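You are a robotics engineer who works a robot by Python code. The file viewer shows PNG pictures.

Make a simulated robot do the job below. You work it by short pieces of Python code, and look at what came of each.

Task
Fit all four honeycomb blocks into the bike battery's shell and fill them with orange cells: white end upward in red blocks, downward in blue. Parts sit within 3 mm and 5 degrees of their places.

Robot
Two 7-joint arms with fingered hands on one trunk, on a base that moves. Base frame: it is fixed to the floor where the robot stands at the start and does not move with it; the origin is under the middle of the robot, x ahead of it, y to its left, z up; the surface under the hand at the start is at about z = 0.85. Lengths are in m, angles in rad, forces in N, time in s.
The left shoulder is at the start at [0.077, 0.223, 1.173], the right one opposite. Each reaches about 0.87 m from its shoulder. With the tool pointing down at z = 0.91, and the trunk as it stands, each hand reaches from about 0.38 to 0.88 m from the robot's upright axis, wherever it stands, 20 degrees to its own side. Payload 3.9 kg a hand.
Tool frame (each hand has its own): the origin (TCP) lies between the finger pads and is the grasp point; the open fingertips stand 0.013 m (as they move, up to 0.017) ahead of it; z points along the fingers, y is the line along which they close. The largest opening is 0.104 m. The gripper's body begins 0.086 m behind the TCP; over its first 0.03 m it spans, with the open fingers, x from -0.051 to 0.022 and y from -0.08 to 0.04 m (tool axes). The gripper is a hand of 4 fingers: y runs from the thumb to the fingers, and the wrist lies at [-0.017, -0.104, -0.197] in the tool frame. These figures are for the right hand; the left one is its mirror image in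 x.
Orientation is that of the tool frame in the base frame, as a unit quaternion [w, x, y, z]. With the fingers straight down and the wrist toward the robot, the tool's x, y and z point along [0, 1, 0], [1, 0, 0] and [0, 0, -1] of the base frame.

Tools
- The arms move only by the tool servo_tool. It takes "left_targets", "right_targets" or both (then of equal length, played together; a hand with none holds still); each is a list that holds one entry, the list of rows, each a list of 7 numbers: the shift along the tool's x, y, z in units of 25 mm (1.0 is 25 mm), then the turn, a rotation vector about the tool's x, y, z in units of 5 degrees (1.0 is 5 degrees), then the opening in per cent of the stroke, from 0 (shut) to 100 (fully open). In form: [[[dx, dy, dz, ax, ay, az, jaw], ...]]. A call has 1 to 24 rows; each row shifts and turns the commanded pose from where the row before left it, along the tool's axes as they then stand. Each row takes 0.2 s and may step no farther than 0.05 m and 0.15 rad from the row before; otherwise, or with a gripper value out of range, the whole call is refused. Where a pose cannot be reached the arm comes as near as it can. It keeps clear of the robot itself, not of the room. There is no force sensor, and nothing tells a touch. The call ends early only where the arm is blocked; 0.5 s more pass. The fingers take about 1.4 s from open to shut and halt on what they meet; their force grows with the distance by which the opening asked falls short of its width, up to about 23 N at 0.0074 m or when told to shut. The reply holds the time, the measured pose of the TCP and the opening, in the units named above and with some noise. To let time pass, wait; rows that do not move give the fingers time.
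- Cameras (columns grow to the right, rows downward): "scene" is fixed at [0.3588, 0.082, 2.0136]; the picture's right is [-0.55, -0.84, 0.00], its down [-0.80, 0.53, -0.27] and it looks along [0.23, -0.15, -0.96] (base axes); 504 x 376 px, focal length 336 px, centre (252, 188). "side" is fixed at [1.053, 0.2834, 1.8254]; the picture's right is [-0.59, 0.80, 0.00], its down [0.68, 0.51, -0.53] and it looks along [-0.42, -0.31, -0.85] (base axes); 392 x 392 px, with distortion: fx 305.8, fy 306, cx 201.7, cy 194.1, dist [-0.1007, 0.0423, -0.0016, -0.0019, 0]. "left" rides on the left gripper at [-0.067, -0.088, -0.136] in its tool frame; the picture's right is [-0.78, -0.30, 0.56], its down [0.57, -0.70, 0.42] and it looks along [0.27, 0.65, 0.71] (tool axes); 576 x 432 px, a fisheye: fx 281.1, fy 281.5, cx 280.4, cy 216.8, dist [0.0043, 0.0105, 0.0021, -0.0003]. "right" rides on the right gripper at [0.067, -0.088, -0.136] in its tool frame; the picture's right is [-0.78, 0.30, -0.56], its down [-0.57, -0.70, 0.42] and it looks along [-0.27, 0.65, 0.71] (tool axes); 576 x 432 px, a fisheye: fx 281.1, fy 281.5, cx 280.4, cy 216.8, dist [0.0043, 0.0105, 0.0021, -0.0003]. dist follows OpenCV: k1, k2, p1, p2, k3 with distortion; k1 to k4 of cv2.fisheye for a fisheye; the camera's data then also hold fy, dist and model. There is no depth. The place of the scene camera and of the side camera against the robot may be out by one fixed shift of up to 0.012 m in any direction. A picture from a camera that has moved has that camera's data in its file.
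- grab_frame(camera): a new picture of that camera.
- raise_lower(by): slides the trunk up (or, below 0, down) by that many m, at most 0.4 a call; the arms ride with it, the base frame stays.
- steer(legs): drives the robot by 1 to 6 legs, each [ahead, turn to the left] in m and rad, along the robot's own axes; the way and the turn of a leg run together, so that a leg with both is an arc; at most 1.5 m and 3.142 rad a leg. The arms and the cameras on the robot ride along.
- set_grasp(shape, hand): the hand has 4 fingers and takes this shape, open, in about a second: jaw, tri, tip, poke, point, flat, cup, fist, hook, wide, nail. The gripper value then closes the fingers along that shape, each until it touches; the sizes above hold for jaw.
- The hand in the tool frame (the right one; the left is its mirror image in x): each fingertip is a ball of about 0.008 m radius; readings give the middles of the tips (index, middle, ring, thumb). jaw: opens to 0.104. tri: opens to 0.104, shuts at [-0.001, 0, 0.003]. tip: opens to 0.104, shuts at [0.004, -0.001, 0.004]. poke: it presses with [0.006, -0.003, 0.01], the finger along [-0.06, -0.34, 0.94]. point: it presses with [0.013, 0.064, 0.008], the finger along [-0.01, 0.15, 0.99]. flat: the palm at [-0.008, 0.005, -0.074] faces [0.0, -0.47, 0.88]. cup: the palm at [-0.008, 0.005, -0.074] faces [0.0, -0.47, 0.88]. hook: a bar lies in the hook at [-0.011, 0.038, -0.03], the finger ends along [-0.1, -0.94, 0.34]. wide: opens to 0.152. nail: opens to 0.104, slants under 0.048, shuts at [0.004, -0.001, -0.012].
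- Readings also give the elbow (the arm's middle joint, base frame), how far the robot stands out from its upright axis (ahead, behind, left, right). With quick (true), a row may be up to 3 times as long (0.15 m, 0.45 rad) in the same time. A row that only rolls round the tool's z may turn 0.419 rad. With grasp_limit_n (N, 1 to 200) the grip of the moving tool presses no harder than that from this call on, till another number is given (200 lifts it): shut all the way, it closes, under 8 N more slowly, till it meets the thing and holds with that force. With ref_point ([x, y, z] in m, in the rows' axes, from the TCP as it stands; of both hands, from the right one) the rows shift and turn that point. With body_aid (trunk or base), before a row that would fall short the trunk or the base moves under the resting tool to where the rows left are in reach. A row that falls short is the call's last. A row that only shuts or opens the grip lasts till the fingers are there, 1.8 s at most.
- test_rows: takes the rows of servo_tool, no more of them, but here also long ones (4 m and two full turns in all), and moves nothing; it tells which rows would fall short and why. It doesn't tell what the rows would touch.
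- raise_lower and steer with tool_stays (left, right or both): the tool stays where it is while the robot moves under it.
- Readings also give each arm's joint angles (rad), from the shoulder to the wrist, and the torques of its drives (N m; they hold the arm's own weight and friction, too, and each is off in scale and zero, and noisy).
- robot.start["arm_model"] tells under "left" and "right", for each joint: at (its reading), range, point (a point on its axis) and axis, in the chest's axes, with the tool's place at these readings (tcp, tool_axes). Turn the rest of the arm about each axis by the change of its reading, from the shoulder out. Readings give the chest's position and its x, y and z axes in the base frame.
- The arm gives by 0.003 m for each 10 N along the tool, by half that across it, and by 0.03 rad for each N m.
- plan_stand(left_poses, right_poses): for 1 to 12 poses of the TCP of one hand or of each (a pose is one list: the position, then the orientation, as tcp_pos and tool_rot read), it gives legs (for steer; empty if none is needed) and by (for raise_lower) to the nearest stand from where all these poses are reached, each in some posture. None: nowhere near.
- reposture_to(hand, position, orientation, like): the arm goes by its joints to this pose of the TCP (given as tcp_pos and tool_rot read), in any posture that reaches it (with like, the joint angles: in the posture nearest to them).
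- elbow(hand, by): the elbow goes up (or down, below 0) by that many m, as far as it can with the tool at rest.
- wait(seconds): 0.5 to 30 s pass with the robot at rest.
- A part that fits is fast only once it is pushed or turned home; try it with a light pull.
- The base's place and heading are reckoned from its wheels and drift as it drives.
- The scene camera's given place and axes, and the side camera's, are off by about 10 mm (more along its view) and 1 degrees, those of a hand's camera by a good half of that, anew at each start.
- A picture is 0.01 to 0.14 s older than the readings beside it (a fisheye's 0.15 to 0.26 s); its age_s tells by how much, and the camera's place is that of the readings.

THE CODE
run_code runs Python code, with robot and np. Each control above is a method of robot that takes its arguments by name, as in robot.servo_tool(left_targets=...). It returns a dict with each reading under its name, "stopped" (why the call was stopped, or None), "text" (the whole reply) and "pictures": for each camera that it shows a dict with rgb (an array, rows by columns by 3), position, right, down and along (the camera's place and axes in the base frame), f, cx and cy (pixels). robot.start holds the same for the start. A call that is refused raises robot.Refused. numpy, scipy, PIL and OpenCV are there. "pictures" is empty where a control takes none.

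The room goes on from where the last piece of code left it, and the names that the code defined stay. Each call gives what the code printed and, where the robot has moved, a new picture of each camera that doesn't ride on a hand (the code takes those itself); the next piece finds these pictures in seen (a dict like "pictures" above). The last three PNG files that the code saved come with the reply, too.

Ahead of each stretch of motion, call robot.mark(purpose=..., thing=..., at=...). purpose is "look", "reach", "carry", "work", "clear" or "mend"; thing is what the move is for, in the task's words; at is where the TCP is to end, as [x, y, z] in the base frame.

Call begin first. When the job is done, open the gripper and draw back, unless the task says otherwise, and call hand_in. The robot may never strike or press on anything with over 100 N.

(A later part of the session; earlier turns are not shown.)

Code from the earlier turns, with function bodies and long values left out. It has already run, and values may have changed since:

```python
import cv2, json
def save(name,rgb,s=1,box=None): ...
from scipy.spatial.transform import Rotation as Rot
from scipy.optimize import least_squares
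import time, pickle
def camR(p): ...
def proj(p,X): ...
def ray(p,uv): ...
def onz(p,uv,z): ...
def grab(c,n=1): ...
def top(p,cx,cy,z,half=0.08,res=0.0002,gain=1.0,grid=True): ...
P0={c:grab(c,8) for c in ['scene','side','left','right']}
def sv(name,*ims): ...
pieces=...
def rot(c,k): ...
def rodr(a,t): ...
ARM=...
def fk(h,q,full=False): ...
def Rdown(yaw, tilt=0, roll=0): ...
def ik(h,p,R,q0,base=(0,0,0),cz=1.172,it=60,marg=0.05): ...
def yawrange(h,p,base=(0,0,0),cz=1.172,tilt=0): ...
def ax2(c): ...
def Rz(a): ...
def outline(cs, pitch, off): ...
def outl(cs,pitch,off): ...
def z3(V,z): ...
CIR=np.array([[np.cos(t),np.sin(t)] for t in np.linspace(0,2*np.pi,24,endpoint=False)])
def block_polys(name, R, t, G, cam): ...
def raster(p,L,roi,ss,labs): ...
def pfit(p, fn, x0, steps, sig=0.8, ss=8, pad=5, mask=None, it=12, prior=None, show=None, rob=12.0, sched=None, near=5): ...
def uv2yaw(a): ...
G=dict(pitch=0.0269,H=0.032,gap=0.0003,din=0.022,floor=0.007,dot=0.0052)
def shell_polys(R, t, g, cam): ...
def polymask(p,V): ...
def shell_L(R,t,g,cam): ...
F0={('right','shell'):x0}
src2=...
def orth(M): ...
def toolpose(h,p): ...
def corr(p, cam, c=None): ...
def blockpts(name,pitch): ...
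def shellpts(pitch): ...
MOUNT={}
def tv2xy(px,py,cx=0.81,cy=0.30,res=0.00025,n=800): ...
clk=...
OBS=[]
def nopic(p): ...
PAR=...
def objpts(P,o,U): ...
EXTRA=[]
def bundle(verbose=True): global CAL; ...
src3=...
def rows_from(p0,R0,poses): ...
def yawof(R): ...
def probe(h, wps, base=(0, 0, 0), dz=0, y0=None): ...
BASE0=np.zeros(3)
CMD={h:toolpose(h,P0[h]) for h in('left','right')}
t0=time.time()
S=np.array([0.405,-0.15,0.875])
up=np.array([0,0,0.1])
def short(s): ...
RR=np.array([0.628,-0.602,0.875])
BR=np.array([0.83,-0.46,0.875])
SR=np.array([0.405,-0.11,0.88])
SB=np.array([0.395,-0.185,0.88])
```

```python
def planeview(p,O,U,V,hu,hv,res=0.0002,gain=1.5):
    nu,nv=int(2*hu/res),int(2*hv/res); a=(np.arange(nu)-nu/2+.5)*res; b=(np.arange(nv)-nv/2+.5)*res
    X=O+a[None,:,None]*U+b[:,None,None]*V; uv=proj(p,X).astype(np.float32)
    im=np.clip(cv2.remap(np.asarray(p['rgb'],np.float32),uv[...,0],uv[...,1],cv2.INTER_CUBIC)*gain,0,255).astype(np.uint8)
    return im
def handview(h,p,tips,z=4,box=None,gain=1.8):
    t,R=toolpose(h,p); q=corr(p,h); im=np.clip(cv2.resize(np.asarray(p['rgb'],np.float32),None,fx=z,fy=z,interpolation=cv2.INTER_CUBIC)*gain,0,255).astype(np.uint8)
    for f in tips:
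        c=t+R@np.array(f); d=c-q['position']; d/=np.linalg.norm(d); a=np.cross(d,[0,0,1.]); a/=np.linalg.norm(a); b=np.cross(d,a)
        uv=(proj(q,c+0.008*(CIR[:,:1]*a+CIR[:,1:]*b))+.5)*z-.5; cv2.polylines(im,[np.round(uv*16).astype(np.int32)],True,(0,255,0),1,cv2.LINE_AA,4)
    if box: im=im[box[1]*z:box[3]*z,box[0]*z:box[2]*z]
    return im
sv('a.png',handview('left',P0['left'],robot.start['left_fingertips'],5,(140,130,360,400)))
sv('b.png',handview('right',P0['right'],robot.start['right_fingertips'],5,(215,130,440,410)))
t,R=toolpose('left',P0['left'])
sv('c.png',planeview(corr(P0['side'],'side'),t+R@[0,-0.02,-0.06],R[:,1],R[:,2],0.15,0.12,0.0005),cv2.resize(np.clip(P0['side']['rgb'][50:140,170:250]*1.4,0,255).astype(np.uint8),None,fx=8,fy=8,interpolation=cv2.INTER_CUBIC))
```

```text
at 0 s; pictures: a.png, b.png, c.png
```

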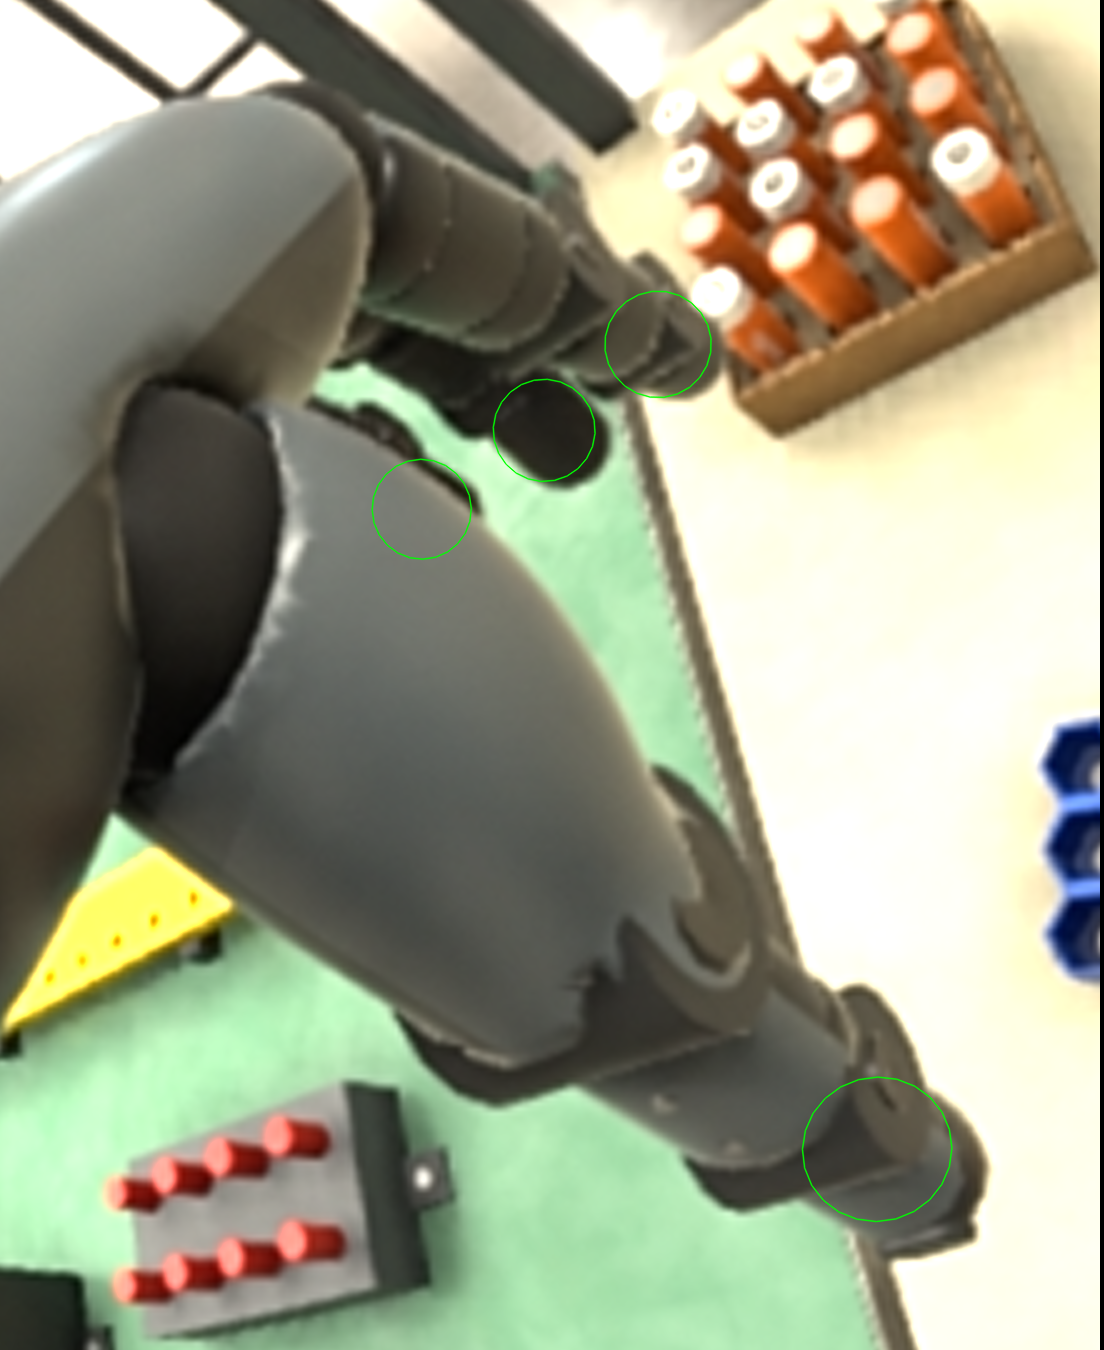

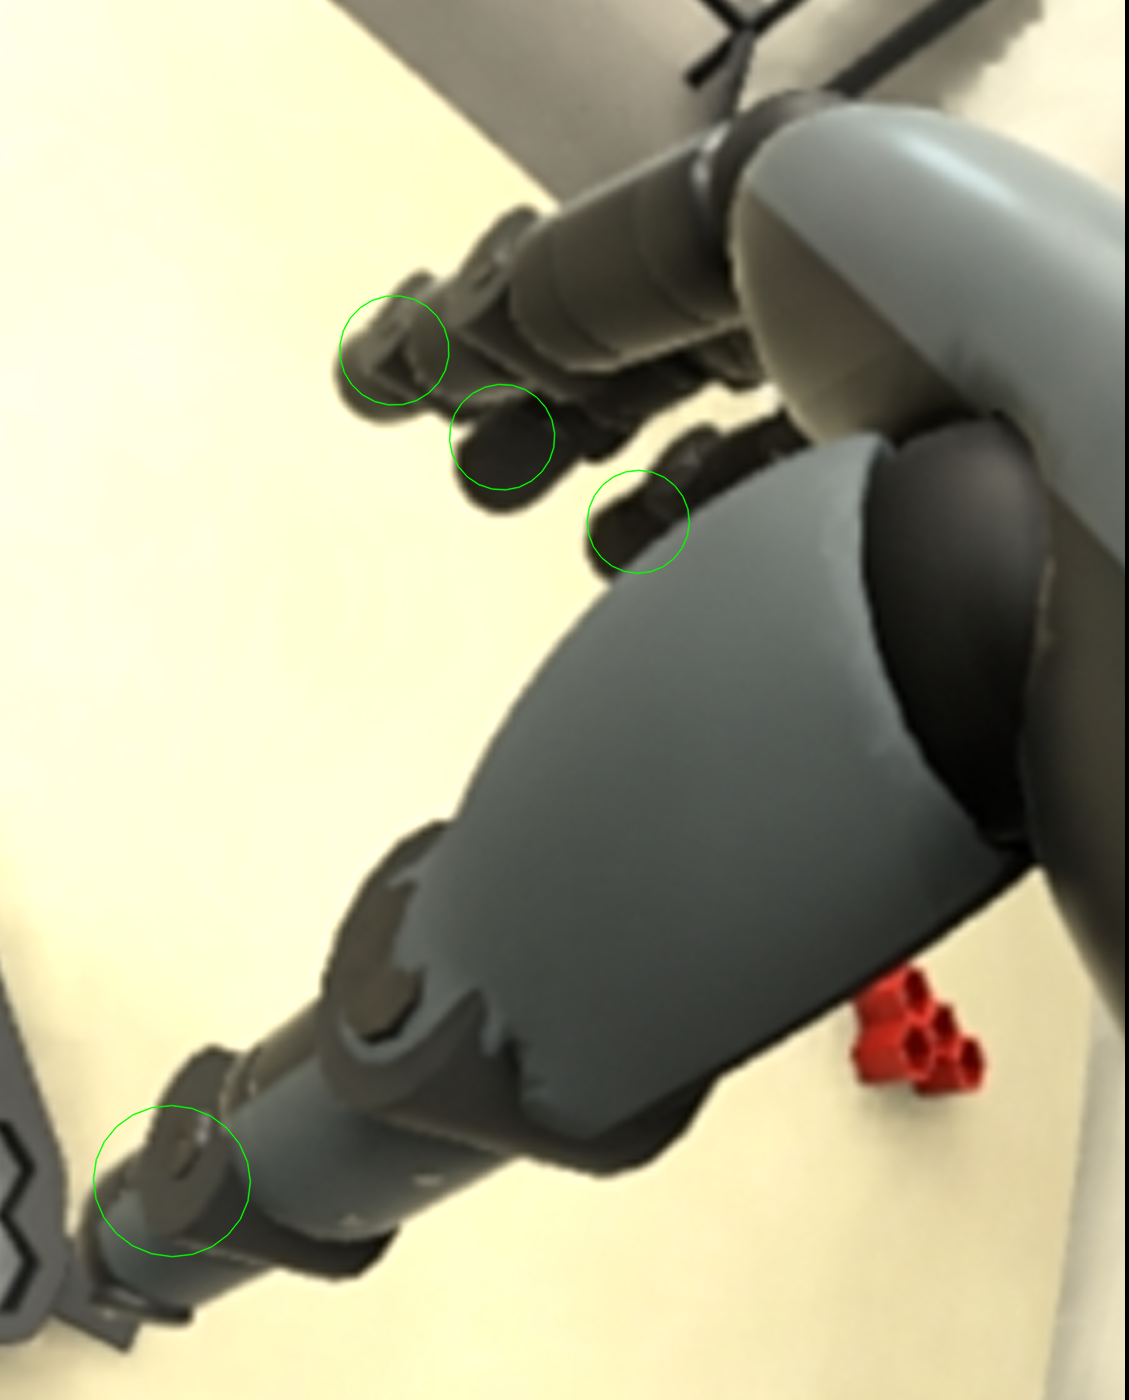

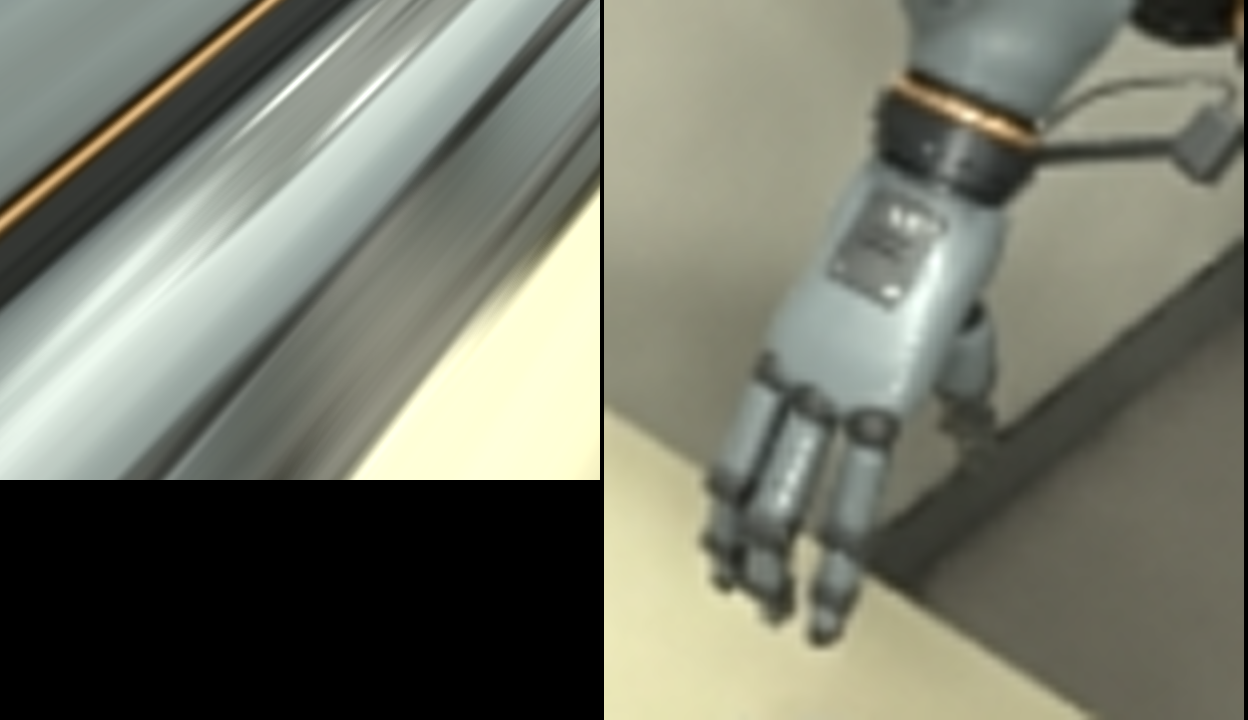

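```python
robot.mark(purpose='reach',thing='red honeycomb block on the right',at=[0.625,-0.595,0.878])
r=robot.set_grasp(shape='tip',hand='right')
robot.mark(purpose='reach',thing='blue honeycomb block on the left',at=[0.531,0.336,0.878])
r=robot.set_grasp(shape='tip',hand='left'); print(r['text'])
pl_=grab('left',3); pr_=grab('right',3)
print(toolpose('left',pl_),toolpose('right',pr_))
sv('a.png',handview('left',pl_,r['left_fingertips'],4,(100,130,360,400)),handview('right',pr_,r['right_fingertips'],4,(215,130,460,400)))
ps=grab('side',3)
sv('b.png',cv2.resize(np.clip(ps['rgb'][50:140,170:250]*1.4,0,255).astype(np.uint8),None,fx=8,fy=8,interpolation=cv2.INTER_CUBIC),cv2.resize(np.clip(ps['rgb'][135:225,310:390]*1.4,0,255).astype(np.uint8),None,fx=8,fy=8,interpolation=cv2.INTER_CUBIC))
```

```text
t: 1.8
left_tcp_pos: [0.4819, 0.3272, 1.1462]
left_tool_rot: [0.0, 0.707, 0.707, 0.0]
left_grip_width: 0.0984
left_shape: tip
left_fingertips: [[-0.0113, 0.0582, 0.0035], [0.011, -0.003, -0.0411], [0.0298, -0.0075, -0.0491], [0.0, -0.0599, 0.0008]]
left_joint angles: [0.342, 1.269, 0.271, 2.307, 1.279, -1.747, 0.714]
left_joint torques: [8.44, 11.33, 7.75, -1.59, -0.77, 0.29, 0.1]
left_elbow: [0.157, 0.4946, 1.1135]
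right_tcp_pos: [0.4476, -0.1398, 1.1147]
right_tool_rot: [0.0, 0.707, 0.707, 0.0]
right_grip_width: 0.0982
right_shape: tip
right_fingertips: [[0.0119, 0.0583, 0.003], [-0.0106, -0.0032, -0.0455], [-0.0305, -0.0077, -0.0543], [0.0006, -0.0595, 0.0008]]
right_joint angles: [1.075, 1.314, -0.475, 2.206, -1.831, 1.682, -2.11]
right_joint torques: [9.78, 6.25, 8.99, -1.05, 0.32, -0.54, 0.12]
right_elbow: [0.2449, -0.4649, 1.2016]
trunk travel left (down, up): [-0.625, 0.315]
robot x, y, heading: [-0.0019, 0.0001, 0.001]
stands out: [0.549, 0.235, 0.574, 0.537]
chest position: [-0.0005, 0.0016, 1.1721]
chest axes: [[1.0, 0.0, -0.0001], [0.0, 1.0, 0.0], [0.0001, 0.0, 1.0]]
(array([0.48081, 0.32632, 1.14602]), array([[-0.00073,  1.     ,  0.00047],
       [ 1.     ,  0.00073, -0.00026],
       [-0.00026,  0.00047, -1.     ]])) (array([ 0.44782, -0.13869,  1.11601]), array([[-0.00014,  1.     ,  0.00042],
       [ 1.     ,  0.00014, -0.00004],
       [-0.00004,  0.00042, -1.     ]]))
at 2 s; pictures: scene, side, b.png
```

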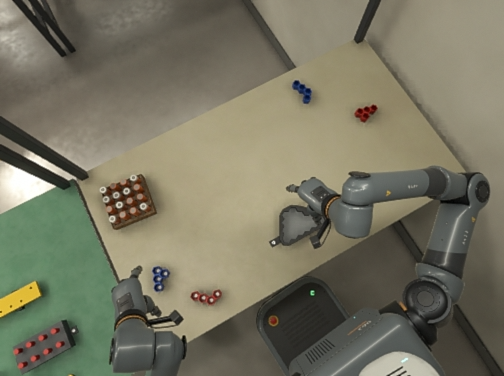

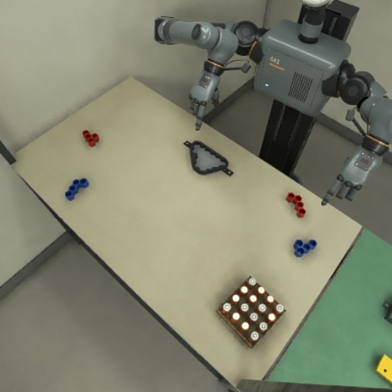

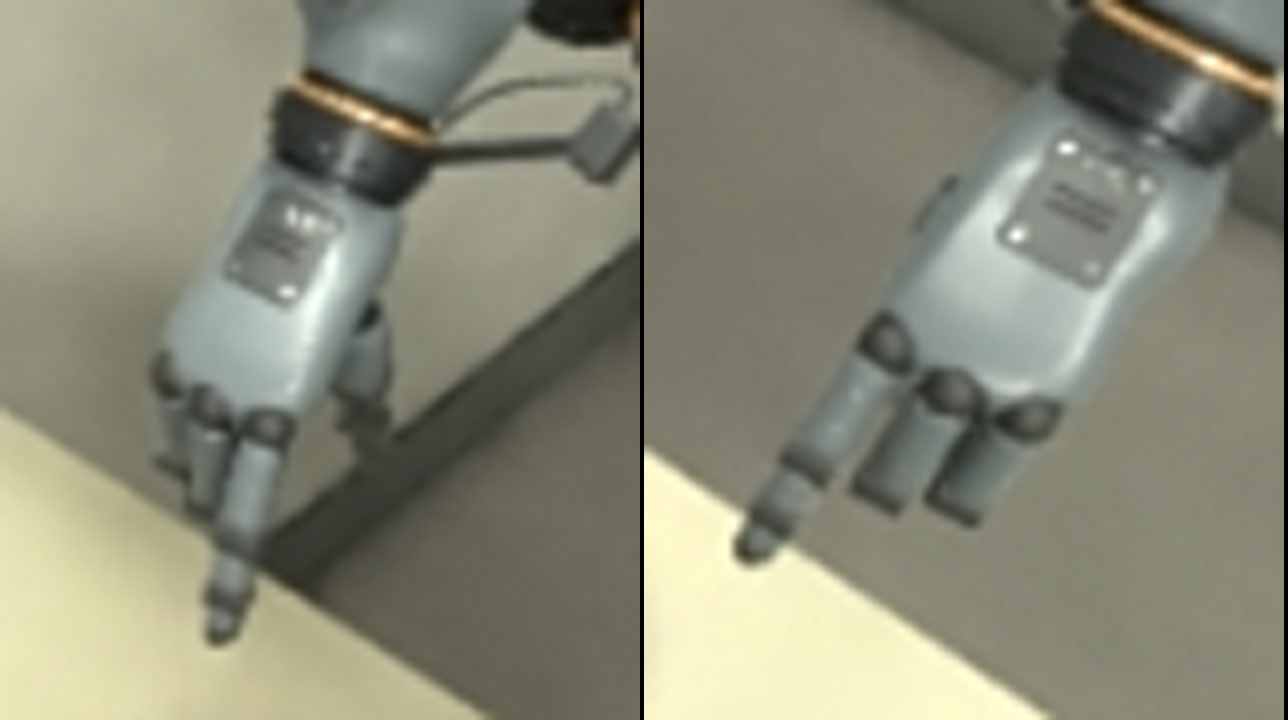

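```python
src4=r'''
JAW={'left':100.,'right':100.}; LAST={}
def ypr(R):
    # yaw of the tool and the rest rotation in tool axes
    y=yawof(R); return y,Rot.from_matrix(Rdown(y).T@R).as_rotvec()
YAW={'left':0.,'right':0.}
def mkpath(h,wps,vmax=0.042,wmax=0.13,nmin=2,rnd=0.03,n=None,ease=0.3):
    """wps: list of (pos,yaw,jaw[,rest rotvec]); yaw is unwrapped. One flowing path with rounded corners."""
    p0,R0=CMD[h]; e0=Rot.from_matrix(Rdown(YAW[h]).T@R0).as_rotvec()
    K=[np.r_[p0,YAW[h],JAW[h],e0]]+[np.r_[w[0],w[1],w[2],(w[3] if len(w)>3 else np.zeros(3))] for w in wps]; K=np.array(K)
    cost=lambda d:np.maximum(np.linalg.norm(d[...,:3],axis=-1)/vmax,(np.abs(np.radians(d[...,3]))+np.linalg.norm(d[...,5:],axis=-1))/wmax)+1e-6
    D=[K[0]]
    for i in range(1,len(K)-1):
        la=np.linalg.norm(K[i,:3]-K[i-1,:3])+1e-9; lb=np.linalg.norm(K[i+1,:3]-K[i,:3])+1e-9
        a=K[i]+(K[i-1]-K[i])*min(0.45,rnd/la); b=K[i]+(K[i+1]-K[i])*min(0.45,rnd/lb)
        for s in np.linspace(0,1,12): D.append((1-s)**2*a+2*s*(1-s)*K[i]+s*s*b)
    D.append(K[-1]); D=np.array(D); c=np.r_[0,np.cumsum(cost(np.diff(D,axis=0)))]
    tot=c[-1]; N=n or max(nmin,int(np.ceil(tot+min(2.5,0.6*tot))))
    ramp=min(N/2,max(1e-3,min(3.0,N-tot))) if N>tot else 1e-3
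    tt=np.linspace(0,N,2001); v=np.minimum(1,np.minimum(tt,N-tt)/ramp); s=np.r_[0,np.cumsum((v[1:]+v[:-1])/2)]; s=np.interp(np.arange(1,N+1),tt,s/s[-1])*tot
    Q=np.array([np.interp(s,c,D[:,k]) for k in range(8)]).T
    return [(q[:3],Rdown(q[3])@Rot.from_rotvec(q[5:]).as_matrix(),float(np.clip(q[4],0,100)),q[3]) for q in Q]
def play(paths,test=False,**kw):
    N=max(len(v) for v in paths.values()); paths={h:v+[v[-1]]*(N-len(v)) for h,v in paths.items()}
    if test:
        k=int(np.ceil(N/24)); a={h+'_targets':[rows_from(*CMD[h],[q[:3] for q in (v[::-1][::k][::-1])])] for h,v in paths.items()}
        return robot.test_rows(**a)['text']
    for i in range(0,N,24):
        a={h+'_targets':[rows_from(*CMD[h],[q[:3] for q in v[i:i+24]])] for h,v in paths.items()}
        r=robot.servo_tool(**a,**kw); LAST.clear(); LAST.update(r)
        for h,v in paths.items():
            q=v[i:i+24][-1]; CMD[h]=(q[0].copy(),q[1].copy()); JAW[h]=q[2]; YAW[h]=q[3]
        if r['stopped']: print('STOPPED',r['stopped']); print(r['text']); raise RuntimeError('stopped')
    return r
def ok(paths):
    t=play(paths,test=True)
    if 'every row is in reach' not in t: print(t); raise RuntimeError('not in reach')
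def go(h,wps,check=True,lim=None,**kw):
    pa={h:mkpath(h,wps,**kw)}
    if check: ok(pa)
    return play(pa,**({} if lim is None else {'grasp_limit_n':lim}))
def look(h,n=3):
    p=grab(h,n); t,R=toolpose(h,p); p['tool']=(t,R); p['tips']=np.array(LAST.get(h+'_fingertips',np.zeros((4,3))))
    print(h,'tool',t.round(4),'err mm',((t-CMD[h][0])*1000).round(2),'deg',np.degrees(Rot.from_matrix(CMD[h][1].T@R).as_rotvec()).round(2),'w',LAST.get(h+'_grip_width'),'tips',p['tips'][[0,3]].tolist())
    return p
def piece_pt(name,c,dz=0,pose=None):
    x=PAR[name] if pose is None else pose
    return Rz(x[2])@np.r_[ax2(c)*PAR['g'][1],0]+[x[0],x[1],PAR['g'][0]+G['H']+dz]
'''
exec(src4)
g=piece_pt('redR',(1,0.5)); y=np.degrees(PAR['redR'][2])-120; print(g,y)
robot.mark(purpose='reach',thing='red honeycomb block on the right',at=[float(g[0]),float(g[1]),0.877])
pa={'right':mkpath('right',[(g+[-0.01,0.01,0.115],y+6,68)])}; print(len(pa['right'])); ok(pa); r=play(pa)
print(r['text']); V1=look('right'); save('a.png',V1['rgb'],2)
```

```text
[ 0.61965 -0.59221  0.87998] -48.49581927424107
15
t: 5.3
left_tcp_pos: [0.482, 0.3272, 1.1461]
left_tool_rot: [0.0, 0.707, 0.707, 0.0]
left_grip_width: 0.0979
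left_shape: tip
left_fingertips: [[-0.0113, 0.0582, 0.0035], [0.0107, -0.0036, -0.046], [0.03, -0.0076, -0.0542], [0.0, -0.0599, 0.0008]]
left_joint angles: [0.342, 1.269, 0.271, 2.307, 1.279, -1.745, 0.714]
left_joint torques: [8.72, 11.78, 7.79, -1.47, -0.76, 0.26, 0.13]
left_elbow: [0.157, 0.4946, 1.1135]
right_tcp_pos: [0.6112, -0.5843, 0.995]
right_tool_rot: [0.0, 0.915, 0.403, 0.0]
right_grip_width: 0.072
right_shape: tip
right_fingertips: [[0.0109, 0.042, 0.0044], [-0.0113, -0.0038, -0.0458], [-0.03, -0.0075, -0.0535], [-0.0001, -0.0441, 0.0028]]
right_joint angles: [0.681, 1.477, -0.515, 1.157, -1.998, 1.147, -2.515]
right_joint torques: [11.64, 14.83, 10.29, 2.05, 0.62, -0.71, 0.08]
right_elbow: [0.1823, -0.4931, 1.1769]
right joints allow a turn about the tool's z of: [1.396, -0.349]
trunk travel left (down, up): [-0.625, 0.315]
robot x, y, heading: [-0.0019, 0.0001, 0.001]
stands out: [0.669, 0.235, 0.574, 0.644]
chest position: [-0.0005, 0.0016, 1.1721]
chest axes: [[1.0, 0.0, 0.0], [0.0, 1.0, 0.0], [0.0, 0.0, 1.0]]
right tool [ 0.612  -0.5827  0.9976] err mm [ 2.39 -0.52  2.63] deg [ 0.04  0.18 -0.02] w 0.072 tips [[0.0109, 0.042, 0.0044], [-0.0001, -0.0441, 0.0028]]
at 5 s; pictures: scene, side, a.png
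```

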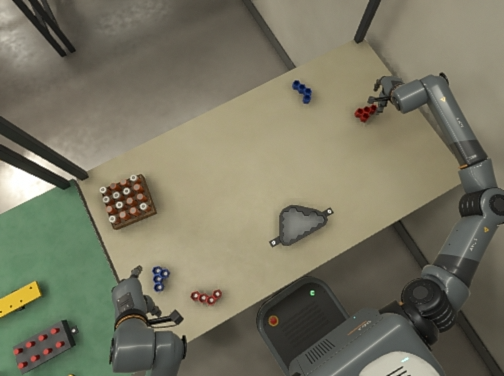

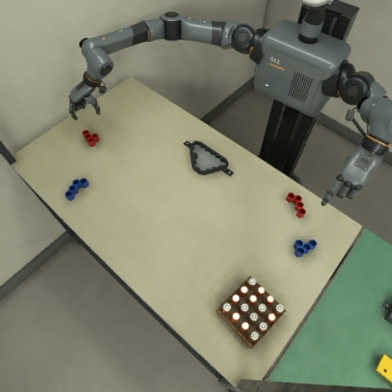

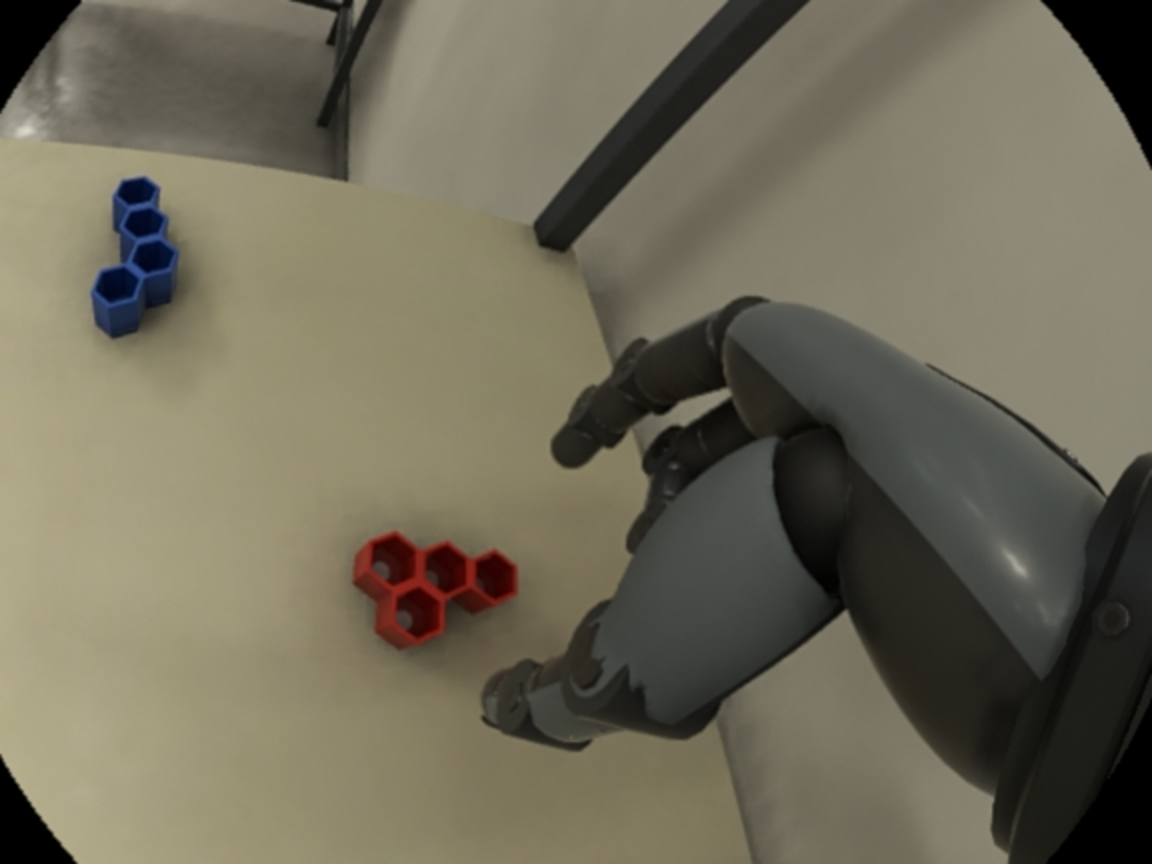

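```python
def fitblock(cam,p,name,pose=None,shape=False,mask=None,add=True,sig=0.15,sched=[2,1.5,1],ss=8):
    q=corr(p,cam); x0=list(PAR[name] if pose is None else pose); z=PAR['g'][0]+G['H']; G['pitch']=PAR['g'][1]
    if shape:
        fn=lambda x:(q,block_polys(name,Rz(x[2]),np.array([x[0],x[1],z]),dict(G,pitch=x[3],H=x[4],din=x[5],dot=x[6],gap=x[7],floor=x[8]),q['position']))
        x,sd,rms,ov=pfit(q,fn,x0+[G[k] for k in('pitch','H','din','dot','gap','floor')],[3e-4,3e-4,0.008,2e-4,6e-4,4e-4,3e-4,2e-4,1e-3],sched=sched,it=20,prior=[1,1,1,1,.01,1,1,.001,.004],mask=mask,ss=ss)
    else:
        fn=lambda x:(q,block_polys(name,Rz(x[2]),np.array([x[0],x[1],z]),dict(G,pitch=x[3]),q['position']))
        x,sd,rms,ov=pfit(q,fn,x0+[G['pitch']],[3e-4,3e-4,0.008,2e-4],sched=sched,it=16,mask=mask,ss=ss)
    print(cam,name,x,'deg',np.degrees(x[2]).round(2),'sd',sd,'rms',round(float(rms),1))
    if add: OBS.append((cam,nopic(p),name,blockpts(name,1.),proj(q,blockpts(name,x[3])@Rz(x[2]).T+[x[0],x[1],z]),sig))
    return x,ov
x1,o1=fitblock('right',V1,'redR',shape=True); x2,o2=fitblock('right',V1,'blueR',shape=True)
bundle()
sv('a.png',o1,o2); sv('b.png',handview('right',V1,V1['tips'],5,(215,130,440,410)))
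```

```text
right redR [ 0.623   -0.62314  1.24107  0.02702  0.02809  0.02194  0.00494  0.00017  0.00552] deg 71.11 sd [0.00005 0.00006 0.00122 0.00004 0.00025 0.00005 0.00014 0.00005 0.00048] rms 4.0
right blueR [ 0.87071 -0.44567 -2.83885  0.02716  0.03461  0.02217  0.0052   0.00054  0.00758] deg -162.65 sd [0.00008 0.00006 0.0012  0.00004 0.00019 0.00007 0.26335 0.00005 0.00045] rms 5.3
left [-0.00086 -0.00466 -0.0019  -0.01034  0.00409 -0.00022] +- [0.00292 0.00285 0.0029  0.00357 0.00397 0.00336]
right [ 0.00141 -0.00005  0.0064   0.01131 -0.00285 -0.00362] +- [0.0026  0.00196 0.00267 0.00243 0.00362 0.00276]
scene [ 0.00222  0.01136  0.00408 -0.00305 -0.00607  0.00181] +- [0.00383 0.00444 0.00343 0.00321 0.00252 0.003  ]
side [ 0.00053 -0.00925  0.00371 -0.00643  0.0093  -0.00733] +- [0.00426 0.00378 0.00417 0.00225 0.00229 0.0026 ]
g [0.8507  0.02672 0.03565 0.02396 0.07452] +- [0.0031  0.00008 0.00015 0.00094 0.00073]
blueL [ 0.50553  0.35596 -0.41017] +- [0.00313 0.00325 0.00542]
redL [ 0.41767  0.26987 -2.40928] +- [0.00283 0.00294 0.00444]
blueR [ 0.86788 -0.4489  -2.83202] +- [0.00264 0.00275 0.00434]
redR [ 0.62482 -0.62619  1.24875] +- [0.00197 0.00221 0.0045 ]
shell [ 0.40698 -0.08235 -1.64716] +- [0.00206 0.00202 0.00352]
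crate [ 0.77001  0.36548 -0.17599] +- [0.00354 0.00368 0.00393]
[('sc', 'crate', 0.07), ('si', 'crate', 0.1), ('le', 'crate', 0.14), ('ri', 'crate', 0.14), ('ri', 'shell', 0.03), ('sc', 'blueL', 0.07), ('sc', 'redL', 0.06), ('sc', 'blueR', 0.06), ('sc', 'redR', 0.07), ('si', 'blueL', 0.07), ('si', 'redL', 0.05), ('si', 'blueR', 0.1), ('si', 'redR', 0.13), ('le', 'blueL', 0.05), ('le', 'redL', 0.03), ('si', 'shell', 0.08), ('ri', 'redR', 0.06), ('ri', 'blueR', 0.06)]
at 5 s; pictures: a.png, b.png
```

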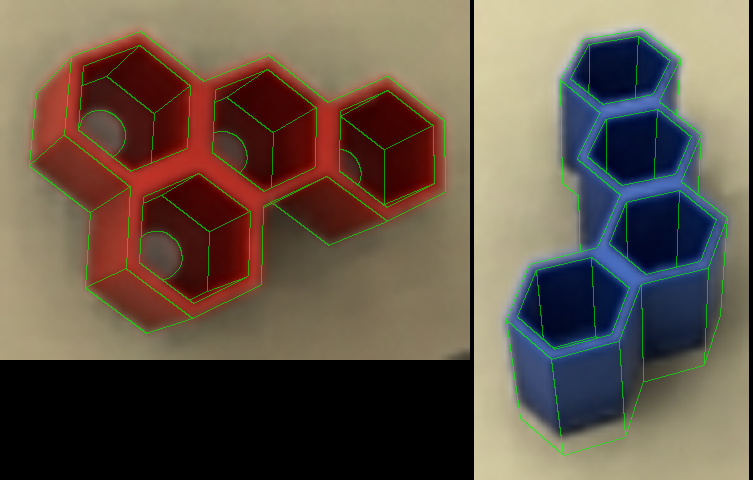

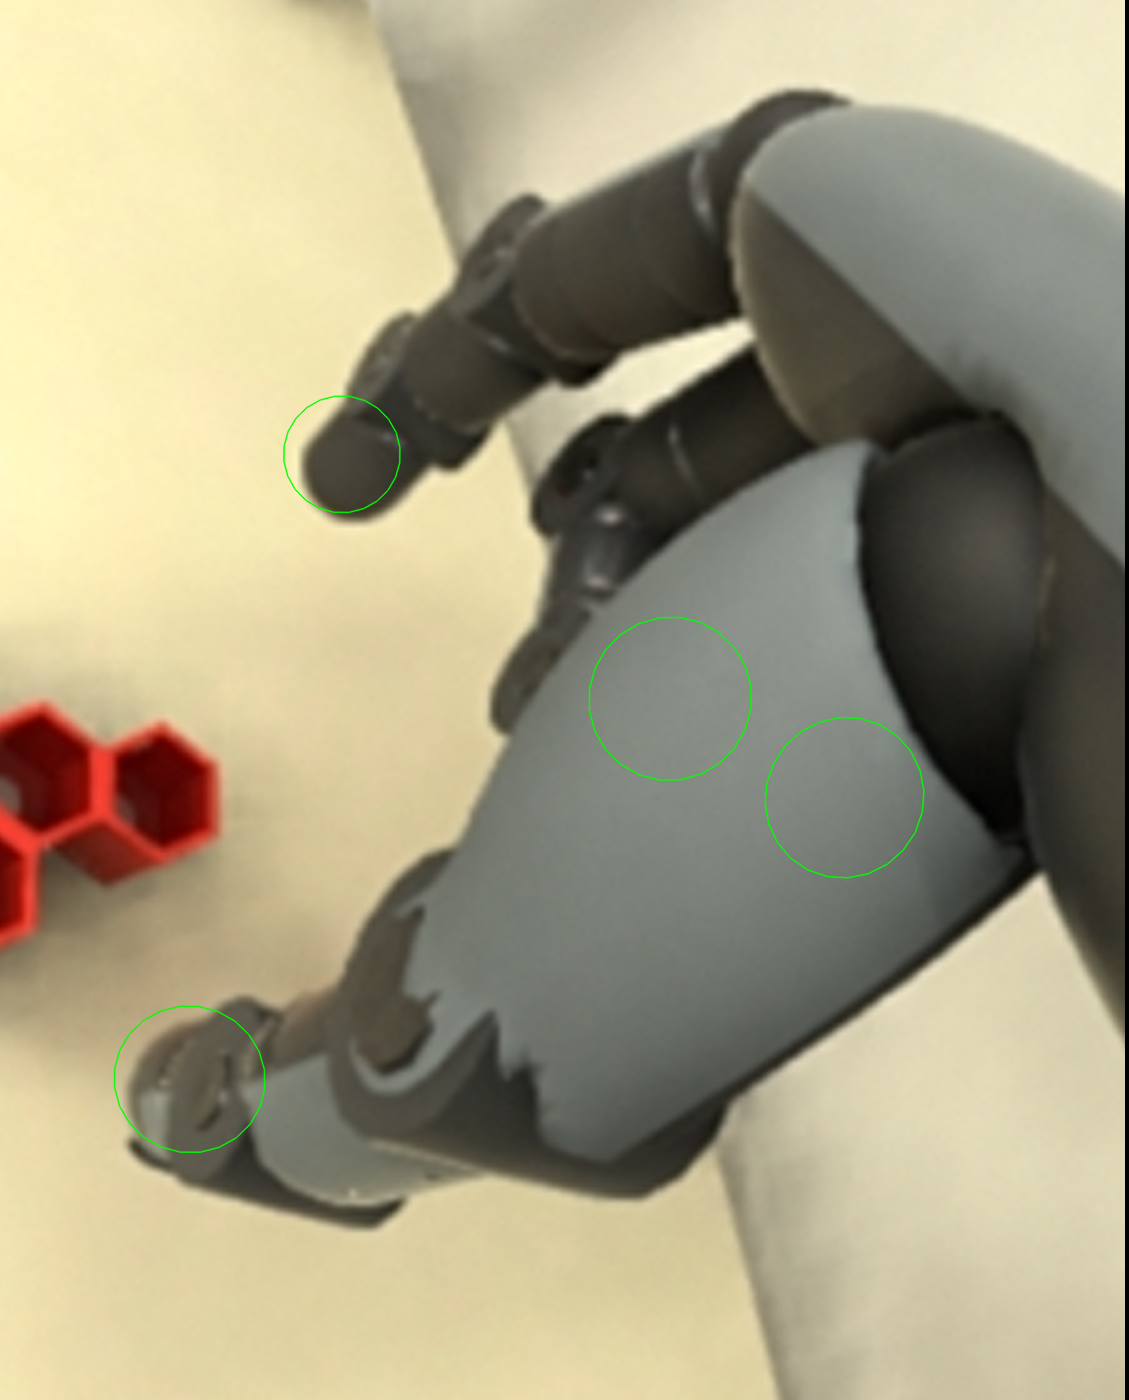

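```python
G.update(H=0.028,floor=0.005,din=0.0219)
TIPS=[]  # (hand, picture, tip in tool frame, pixel, sigma)
def addtip(h,p,tip,px,box,z=5,s=1.2): TIPS.append((h,nopic(p),np.array(tip),(np.array(px)+.5)/z-.5+np.array(box),s))
addtip('right',V1,V1['tips'][0],(355,468),(215,130)); addtip('right',V1,V1['tips'][3],(196,1085),(215,130),s=2.5)
addtip('right',P0['right'],robot.start['right_fingertips'][0],(385,372),(215,130),s=2); addtip('right',P0['right'],robot.start['right_fingertips'][1],(503,463),(215,130),s=2)
addtip('left',P0['left'],robot.start['left_fingertips'][0],(670,350),(140,130),s=2); addtip('left',P0['left'],robot.start['left_fingertips'][1],(558,440),(140,130),s=2)
def tipres(P):
    r=[]
    for h,p,tip,uv,s in TIPS:
        t,R=toolpose(h,p); r.append((proj(corr(p,h,P[h]),t+R@tip)-uv)/s)
    return np.concatenate(r)
EXTRA[:]=[tipres]; bundle(); print(tipres(PAR))
def pinch_pose(mid,yaw,ti,tt):
    # TCP pose that puts the line thumb->index along 'yaw' with its middle at 'mid'
    ti,tt=np.array(ti),np.array(tt); d=ti-tt; y=yaw+np.degrees(np.arctan2(d[0],d[1]))*-1
    return np.array(mid)-Rdown(y)@((ti+tt)/2),y
g=piece_pt('redR',(1,0.5),-0.007); yy=np.degrees(PAR['redR'][2])-120
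tg,y=pinch_pose(g,yy,(0.0101,0.034,0.0045),(0,-0.036,0.003)); print(tg,y, Rdown(y)@np.array([0.0101,0.07,0]), np.degrees(np.arctan2(*(Rdown(y)@np.array([0.0101,0.07,0]))[1::-1])),yy)
```

```text
left [-0.00413 -0.00311 -0.00177 -0.01124  0.00364 -0.00137] +- [0.00138 0.00112 0.00198 0.00319 0.00363 0.00255]
right [-0.00011 -0.00134  0.0054   0.01311 -0.00305 -0.00428] +- [0.00088 0.00065 0.00175 0.00184 0.0031  0.00195]
scene [-0.00007  0.01235  0.00076 -0.00278 -0.00659  0.00039] +- [0.00305 0.004   0.00158 0.0032  0.00235 0.0018 ]
side [ 0.00313 -0.00743 -0.00057 -0.00665  0.00847 -0.00859] +- [0.00277 0.00296 0.00173 0.00224 0.00191 0.00153]
g [0.8546  0.02679 0.03576 0.01964 0.07065] +- [0.00161 0.00006 0.00012 0.00075 0.00074]
blueL [ 0.5056   0.3598  -0.40866] +- [0.00186 0.00121 0.00484]
redL [ 0.41762  0.27333 -2.40774] +- [0.0017  0.00113 0.00374]
blueR [ 0.8702  -0.44678 -2.8305 ] +- [0.00121 0.00128 0.00358]
redR [ 0.6267  -0.6249   1.25029] +- [0.00074 0.00117 0.00377]
shell [ 0.40731 -0.08001 -1.6457 ] +- [0.00118 0.00066 0.00246]
crate [ 0.77077  0.36975 -0.17442] +- [0.00217 0.00129 0.00307]
[('sc', 'crate', 0.08), ('si', 'crate', 0.1), ('le', 'crate', 0.14), ('ri', 'crate', 0.15), ('ri', 'shell', 0.04), ('sc', 'blueL', 0.07), ('sc', 'redL', 0.06), ('sc', 'blueR', 0.06), ('sc', 'redR', 0.07), ('si', 'blueL', 0.07), ('si', 'redL', 0.05), ('si', 'blueR', 0.1), ('si', 'redR', 0.13), ('le', 'blueL', 0.05), ('le', 'redL', 0.04), ('si', 'shell', 0.08), ('ri', 'redR', 0.06), ('ri', 'blueR', 0.07)]
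[-0.38621 -0.36709  0.66801  0.27024  0.3673   0.36239 -0.6227   0.02182 -0.1962   0.27768 -0.51026 -0.22048]
[ 0.62258 -0.59308  0.87935] -56.57414039351657 [ 0.04699 -0.05286  0.     ] -48.36384004002767 -48.36384004002767
at 5 s; pictures: none, as the robot has not moved
```

```python
print(short(probe('right',[(tg,y),(tg+up,y),(SR+up,y-166),(SR,y-166)],y0=YAW['right'])))
off=toolpose('right',V1)[0]-CMD['right'][0]
robot.mark(purpose='reach',thing='red honeycomb block on the right',at=[float(v) for v in tg])
r=go('right',[(tg+[0,0,0.028]-off,y,63)])
V2=look('right'); print(r['right_tcp_pos'])
x1,o1=fitblock('right',V2,'redR',shape=True,add=False); x2,o2=fitblock('right',V2,'blueR',shape=False,add=False)
sv('a.png',handview('right',V2,V2['tips'],4,(170,130,400,410)),o1,o2)
```

```text
every row is in reach
right tool [ 0.6215 -0.5929  0.9047] err mm [ 1.33 -0.34  0.  ] deg [-0.03 -0.01  0.03] w 0.0663 tips [[0.0103, 0.0388, 0.0043], [0.0001, -0.0416, 0.0032]]
[0.6196, -0.592, 0.9036]
right redR [ 0.62705 -0.62478  1.24937  0.02662  0.02666  0.02162  0.00305  0.00033  0.0079 ] deg 71.58 sd [0.00004 0.00005 0.0009  0.00003 0.00016 0.00004 0.00014 0.00004 0.00031] rms 3.9
right blueR [ 0.86592 -0.44941 -2.83037  0.02626] deg -162.17 sd [0.00011 0.00009 0.00181 0.00006] rms 6.2
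at 7 s; pictures: scene, side, a.png
```

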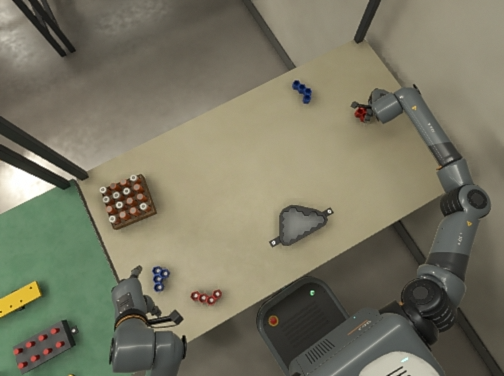

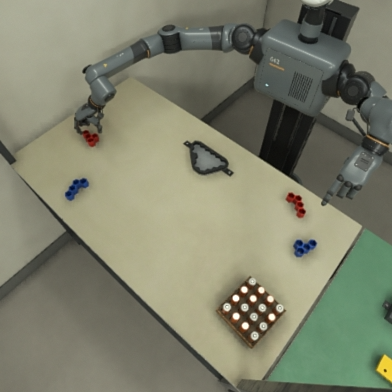

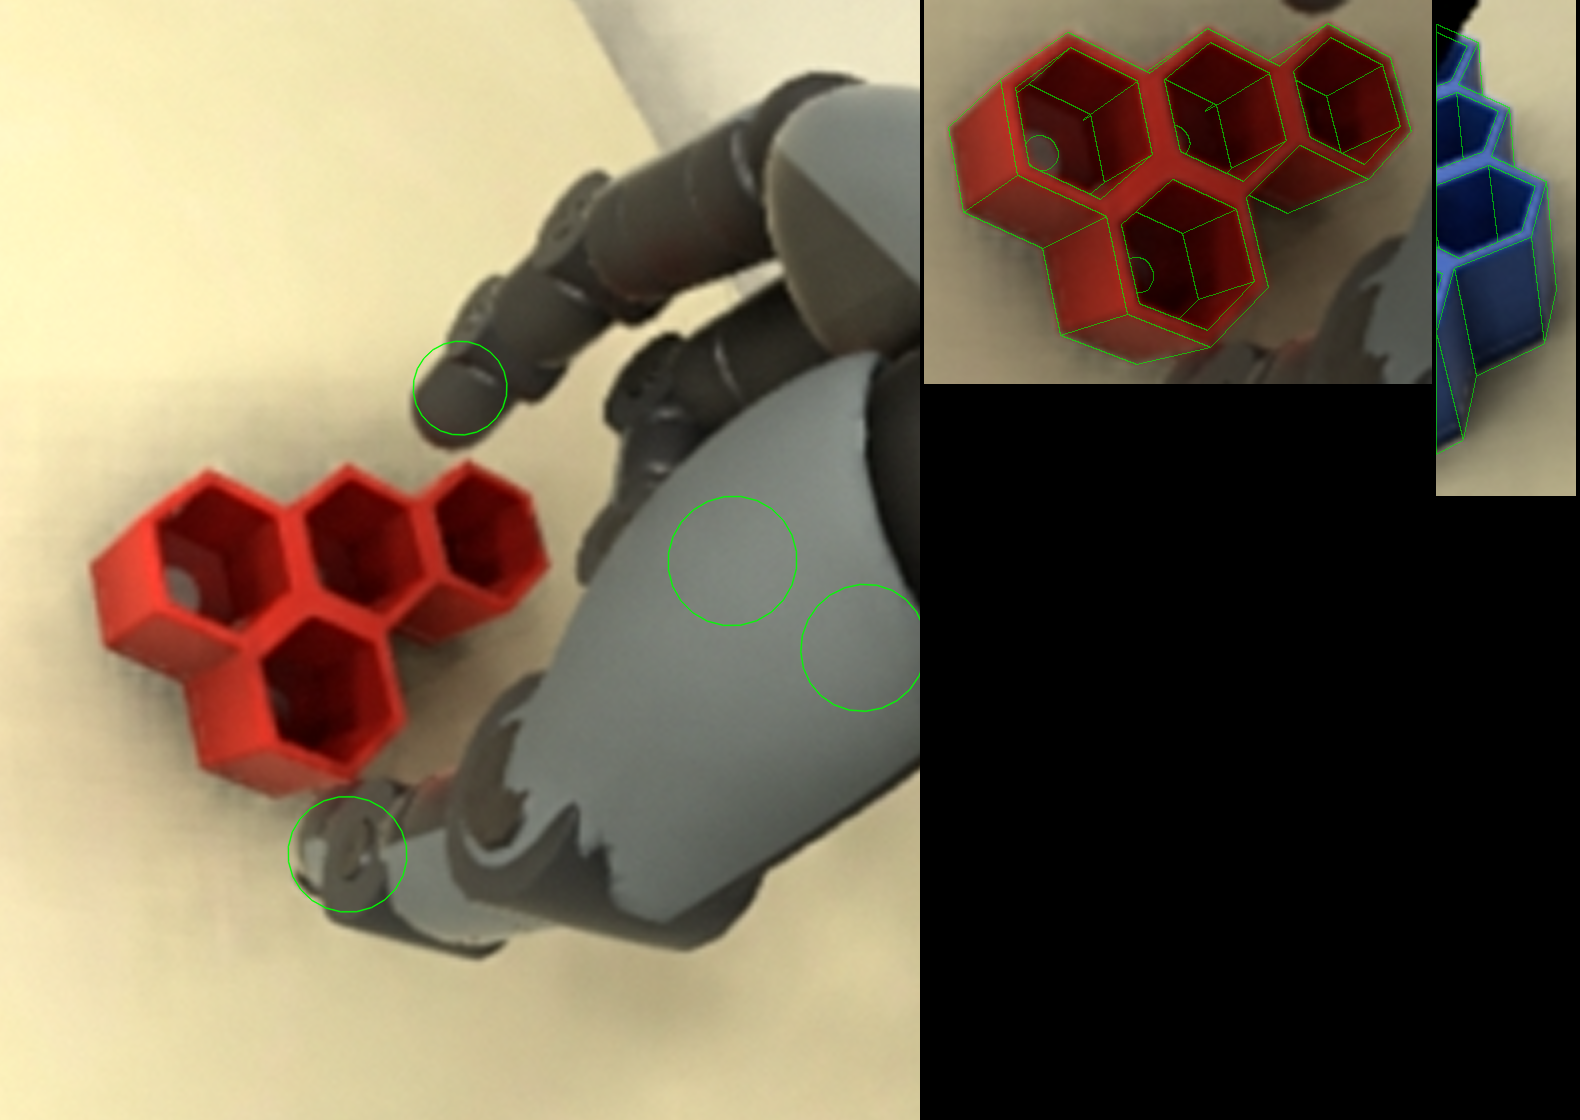

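```python
G.update(H=0.027,floor=0.005,din=0.0218,dot=0.004)
x1,o1=fitblock('right',V2,'redR',sched=[1]); bundle()
g=piece_pt('redR',(1,0.5),-0.007); yy=np.degrees(PAR['redR'][2])-120
tg,y=pinch_pose(g,yy,(0.0098,0.0335,0.0045),(0.0001,-0.0355,0.0033)); print(tg,y)
off=toolpose('right',V2)[0]-CMD['right'][0]
def jaw(h,j,lim=None,n=1):
    p,R=CMD[h]; return play({h:[(p.copy(),R.copy(),float(j),YAW[h])]*n},**({} if lim is None else {'grasp_limit_n':lim}))
r=go('right',[(tg-off,y,63)],vmax=0.015)
r=jaw('right',0,lim=12); V3=look('right'); print(r['text'])
sv('a.png',handview('right',V3,V3['tips'],4,(170,130,400,410)))
```

```text
right redR [ 0.627   -0.62566  1.2485   0.02677] deg 71.53 sd [0.00004 0.00004 0.00092 0.00002] rms 3.9
left [-0.00409 -0.00293 -0.00059 -0.00873  0.00487 -0.0022 ] +- [0.0014  0.00111 0.00146 0.00232 0.00361 0.00246]
right [-0.00057 -0.00127  0.00646  0.01376 -0.00015 -0.00412] +- [0.00073 0.00048 0.00088 0.0014  0.00171 0.00148]
scene [ 0.0003   0.01009  0.00138 -0.00377 -0.00667  0.00133] +- [0.00289 0.00379 0.00156 0.0031  0.0023  0.0014 ]
side [ 0.00127 -0.00593 -0.00022 -0.00614  0.00899 -0.00783] +- [0.00248 0.00259 0.00161 0.0021  0.00188 0.00113]
g [0.85435 0.02679 0.03578 0.01924 0.07013] +- [0.00096 0.00005 0.00011 0.00067 0.00058]
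blueL [ 0.50706  0.35924 -0.40943] +- [0.00124 0.00107 0.00476]
redL [ 0.41886  0.2728  -2.40893] +- [0.00119 0.00102 0.00356]
blueR [ 0.87098 -0.44804 -2.83143] +- [0.00068 0.00074 0.00345]
redR [ 0.62715 -0.6262   1.24836] +- [0.00049 0.00058 0.00255]
shell [ 0.40861 -0.08064 -1.6466 ] +- [0.00061 0.00058 0.00225]
crate [ 0.77241  0.3689  -0.17506] +- [0.00147 0.00108 0.00294]
[('sc', 'crate', 0.08), ('si', 'crate', 0.09), ('le', 'crate', 0.13), ('ri', 'crate', 0.17), ('ri', 'shell', 0.05), ('sc', 'blueL', 0.07), ('sc', 'redL', 0.05), ('sc', 'blueR', 0.04), ('sc', 'redR', 0.07), ('si', 'blueL', 0.07), ('si', 'redL', 0.06), ('si', 'blueR', 0.09), ('si', 'redR', 0.13), ('le', 'blueL', 0.04), ('le', 'redL', 0.05), ('si', 'shell', 0.09), ('ri', 'redR', 0.11), ('ri', 'blueR', 0.09), ('ri', 'redR', 0.06)]
[ 0.62318 -0.59433  0.87825] -56.47625106678781
right tool [ 0.6234 -0.5934  0.8796] err mm [1.59 0.56 1.38] deg [ 0.1  -0.01  0.18] w 0.0491 tips [[0.0094, 0.0288, 0.0037], [-0.0002, -0.0346, 0.0033]]
t: 9.0
left_tcp_pos: [0.4822, 0.3271, 1.146]
left_tool_rot: [0.0, 0.707, 0.707, 0.0]
left_grip_width: 0.0979
left_shape: tip
left_fingertips: [[-0.0113, 0.0582, 0.0035], [0.0107, -0.0036, -0.046], [0.03, -0.0076, -0.0542], [0.0, -0.0599, 0.0008]]
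left_joint angles: [0.342, 1.269, 0.271, 2.307, 1.279, -1.745, 0.714]
left_joint torques: [8.41, 11.17, 7.73, -1.43, -0.76, 0.29, 0.09]
left_elbow: [0.157, 0.4946, 1.1135]
right_tcp_pos: [0.621, -0.5946, 0.8789]
right_tool_rot: [-0.001, 0.958, 0.286, -0.001]
right_grip_width: 0.0491
right_shape: tip
right_fingertips: [[0.0094, 0.0288, 0.0037], [-0.0114, -0.0036, -0.0479], [-0.0293, -0.0064, -0.056], [-0.0002, -0.0346, 0.0033]]
right_joint angles: [0.696, 1.283, -0.642, 1.012, -2.234, 1.086, -2.196]
right_joint torques: [12.53, 14.77, 9.55, 2.49, 0.48, -0.57, 0.1]
right_elbow: [0.2159, -0.4771, 1.1318]
right joints allow a turn about the tool's z of: [0.873, -0.524]
trunk travel left (down, up): [-0.625, 0.315]
robot x, y, heading: [-0.0019, 0.0001, 0.001]
stands out: [0.669, 0.235, 0.574, 0.65]
chest position: [-0.0004, 0.0015, 1.1721]
chest axes: [[1.0, 0.0, -0.0002], [0.0, 1.0, 0.0001], [0.0002, -0.0001, 1.0]]
at 9 s; pictures: scene, side, a.png
```

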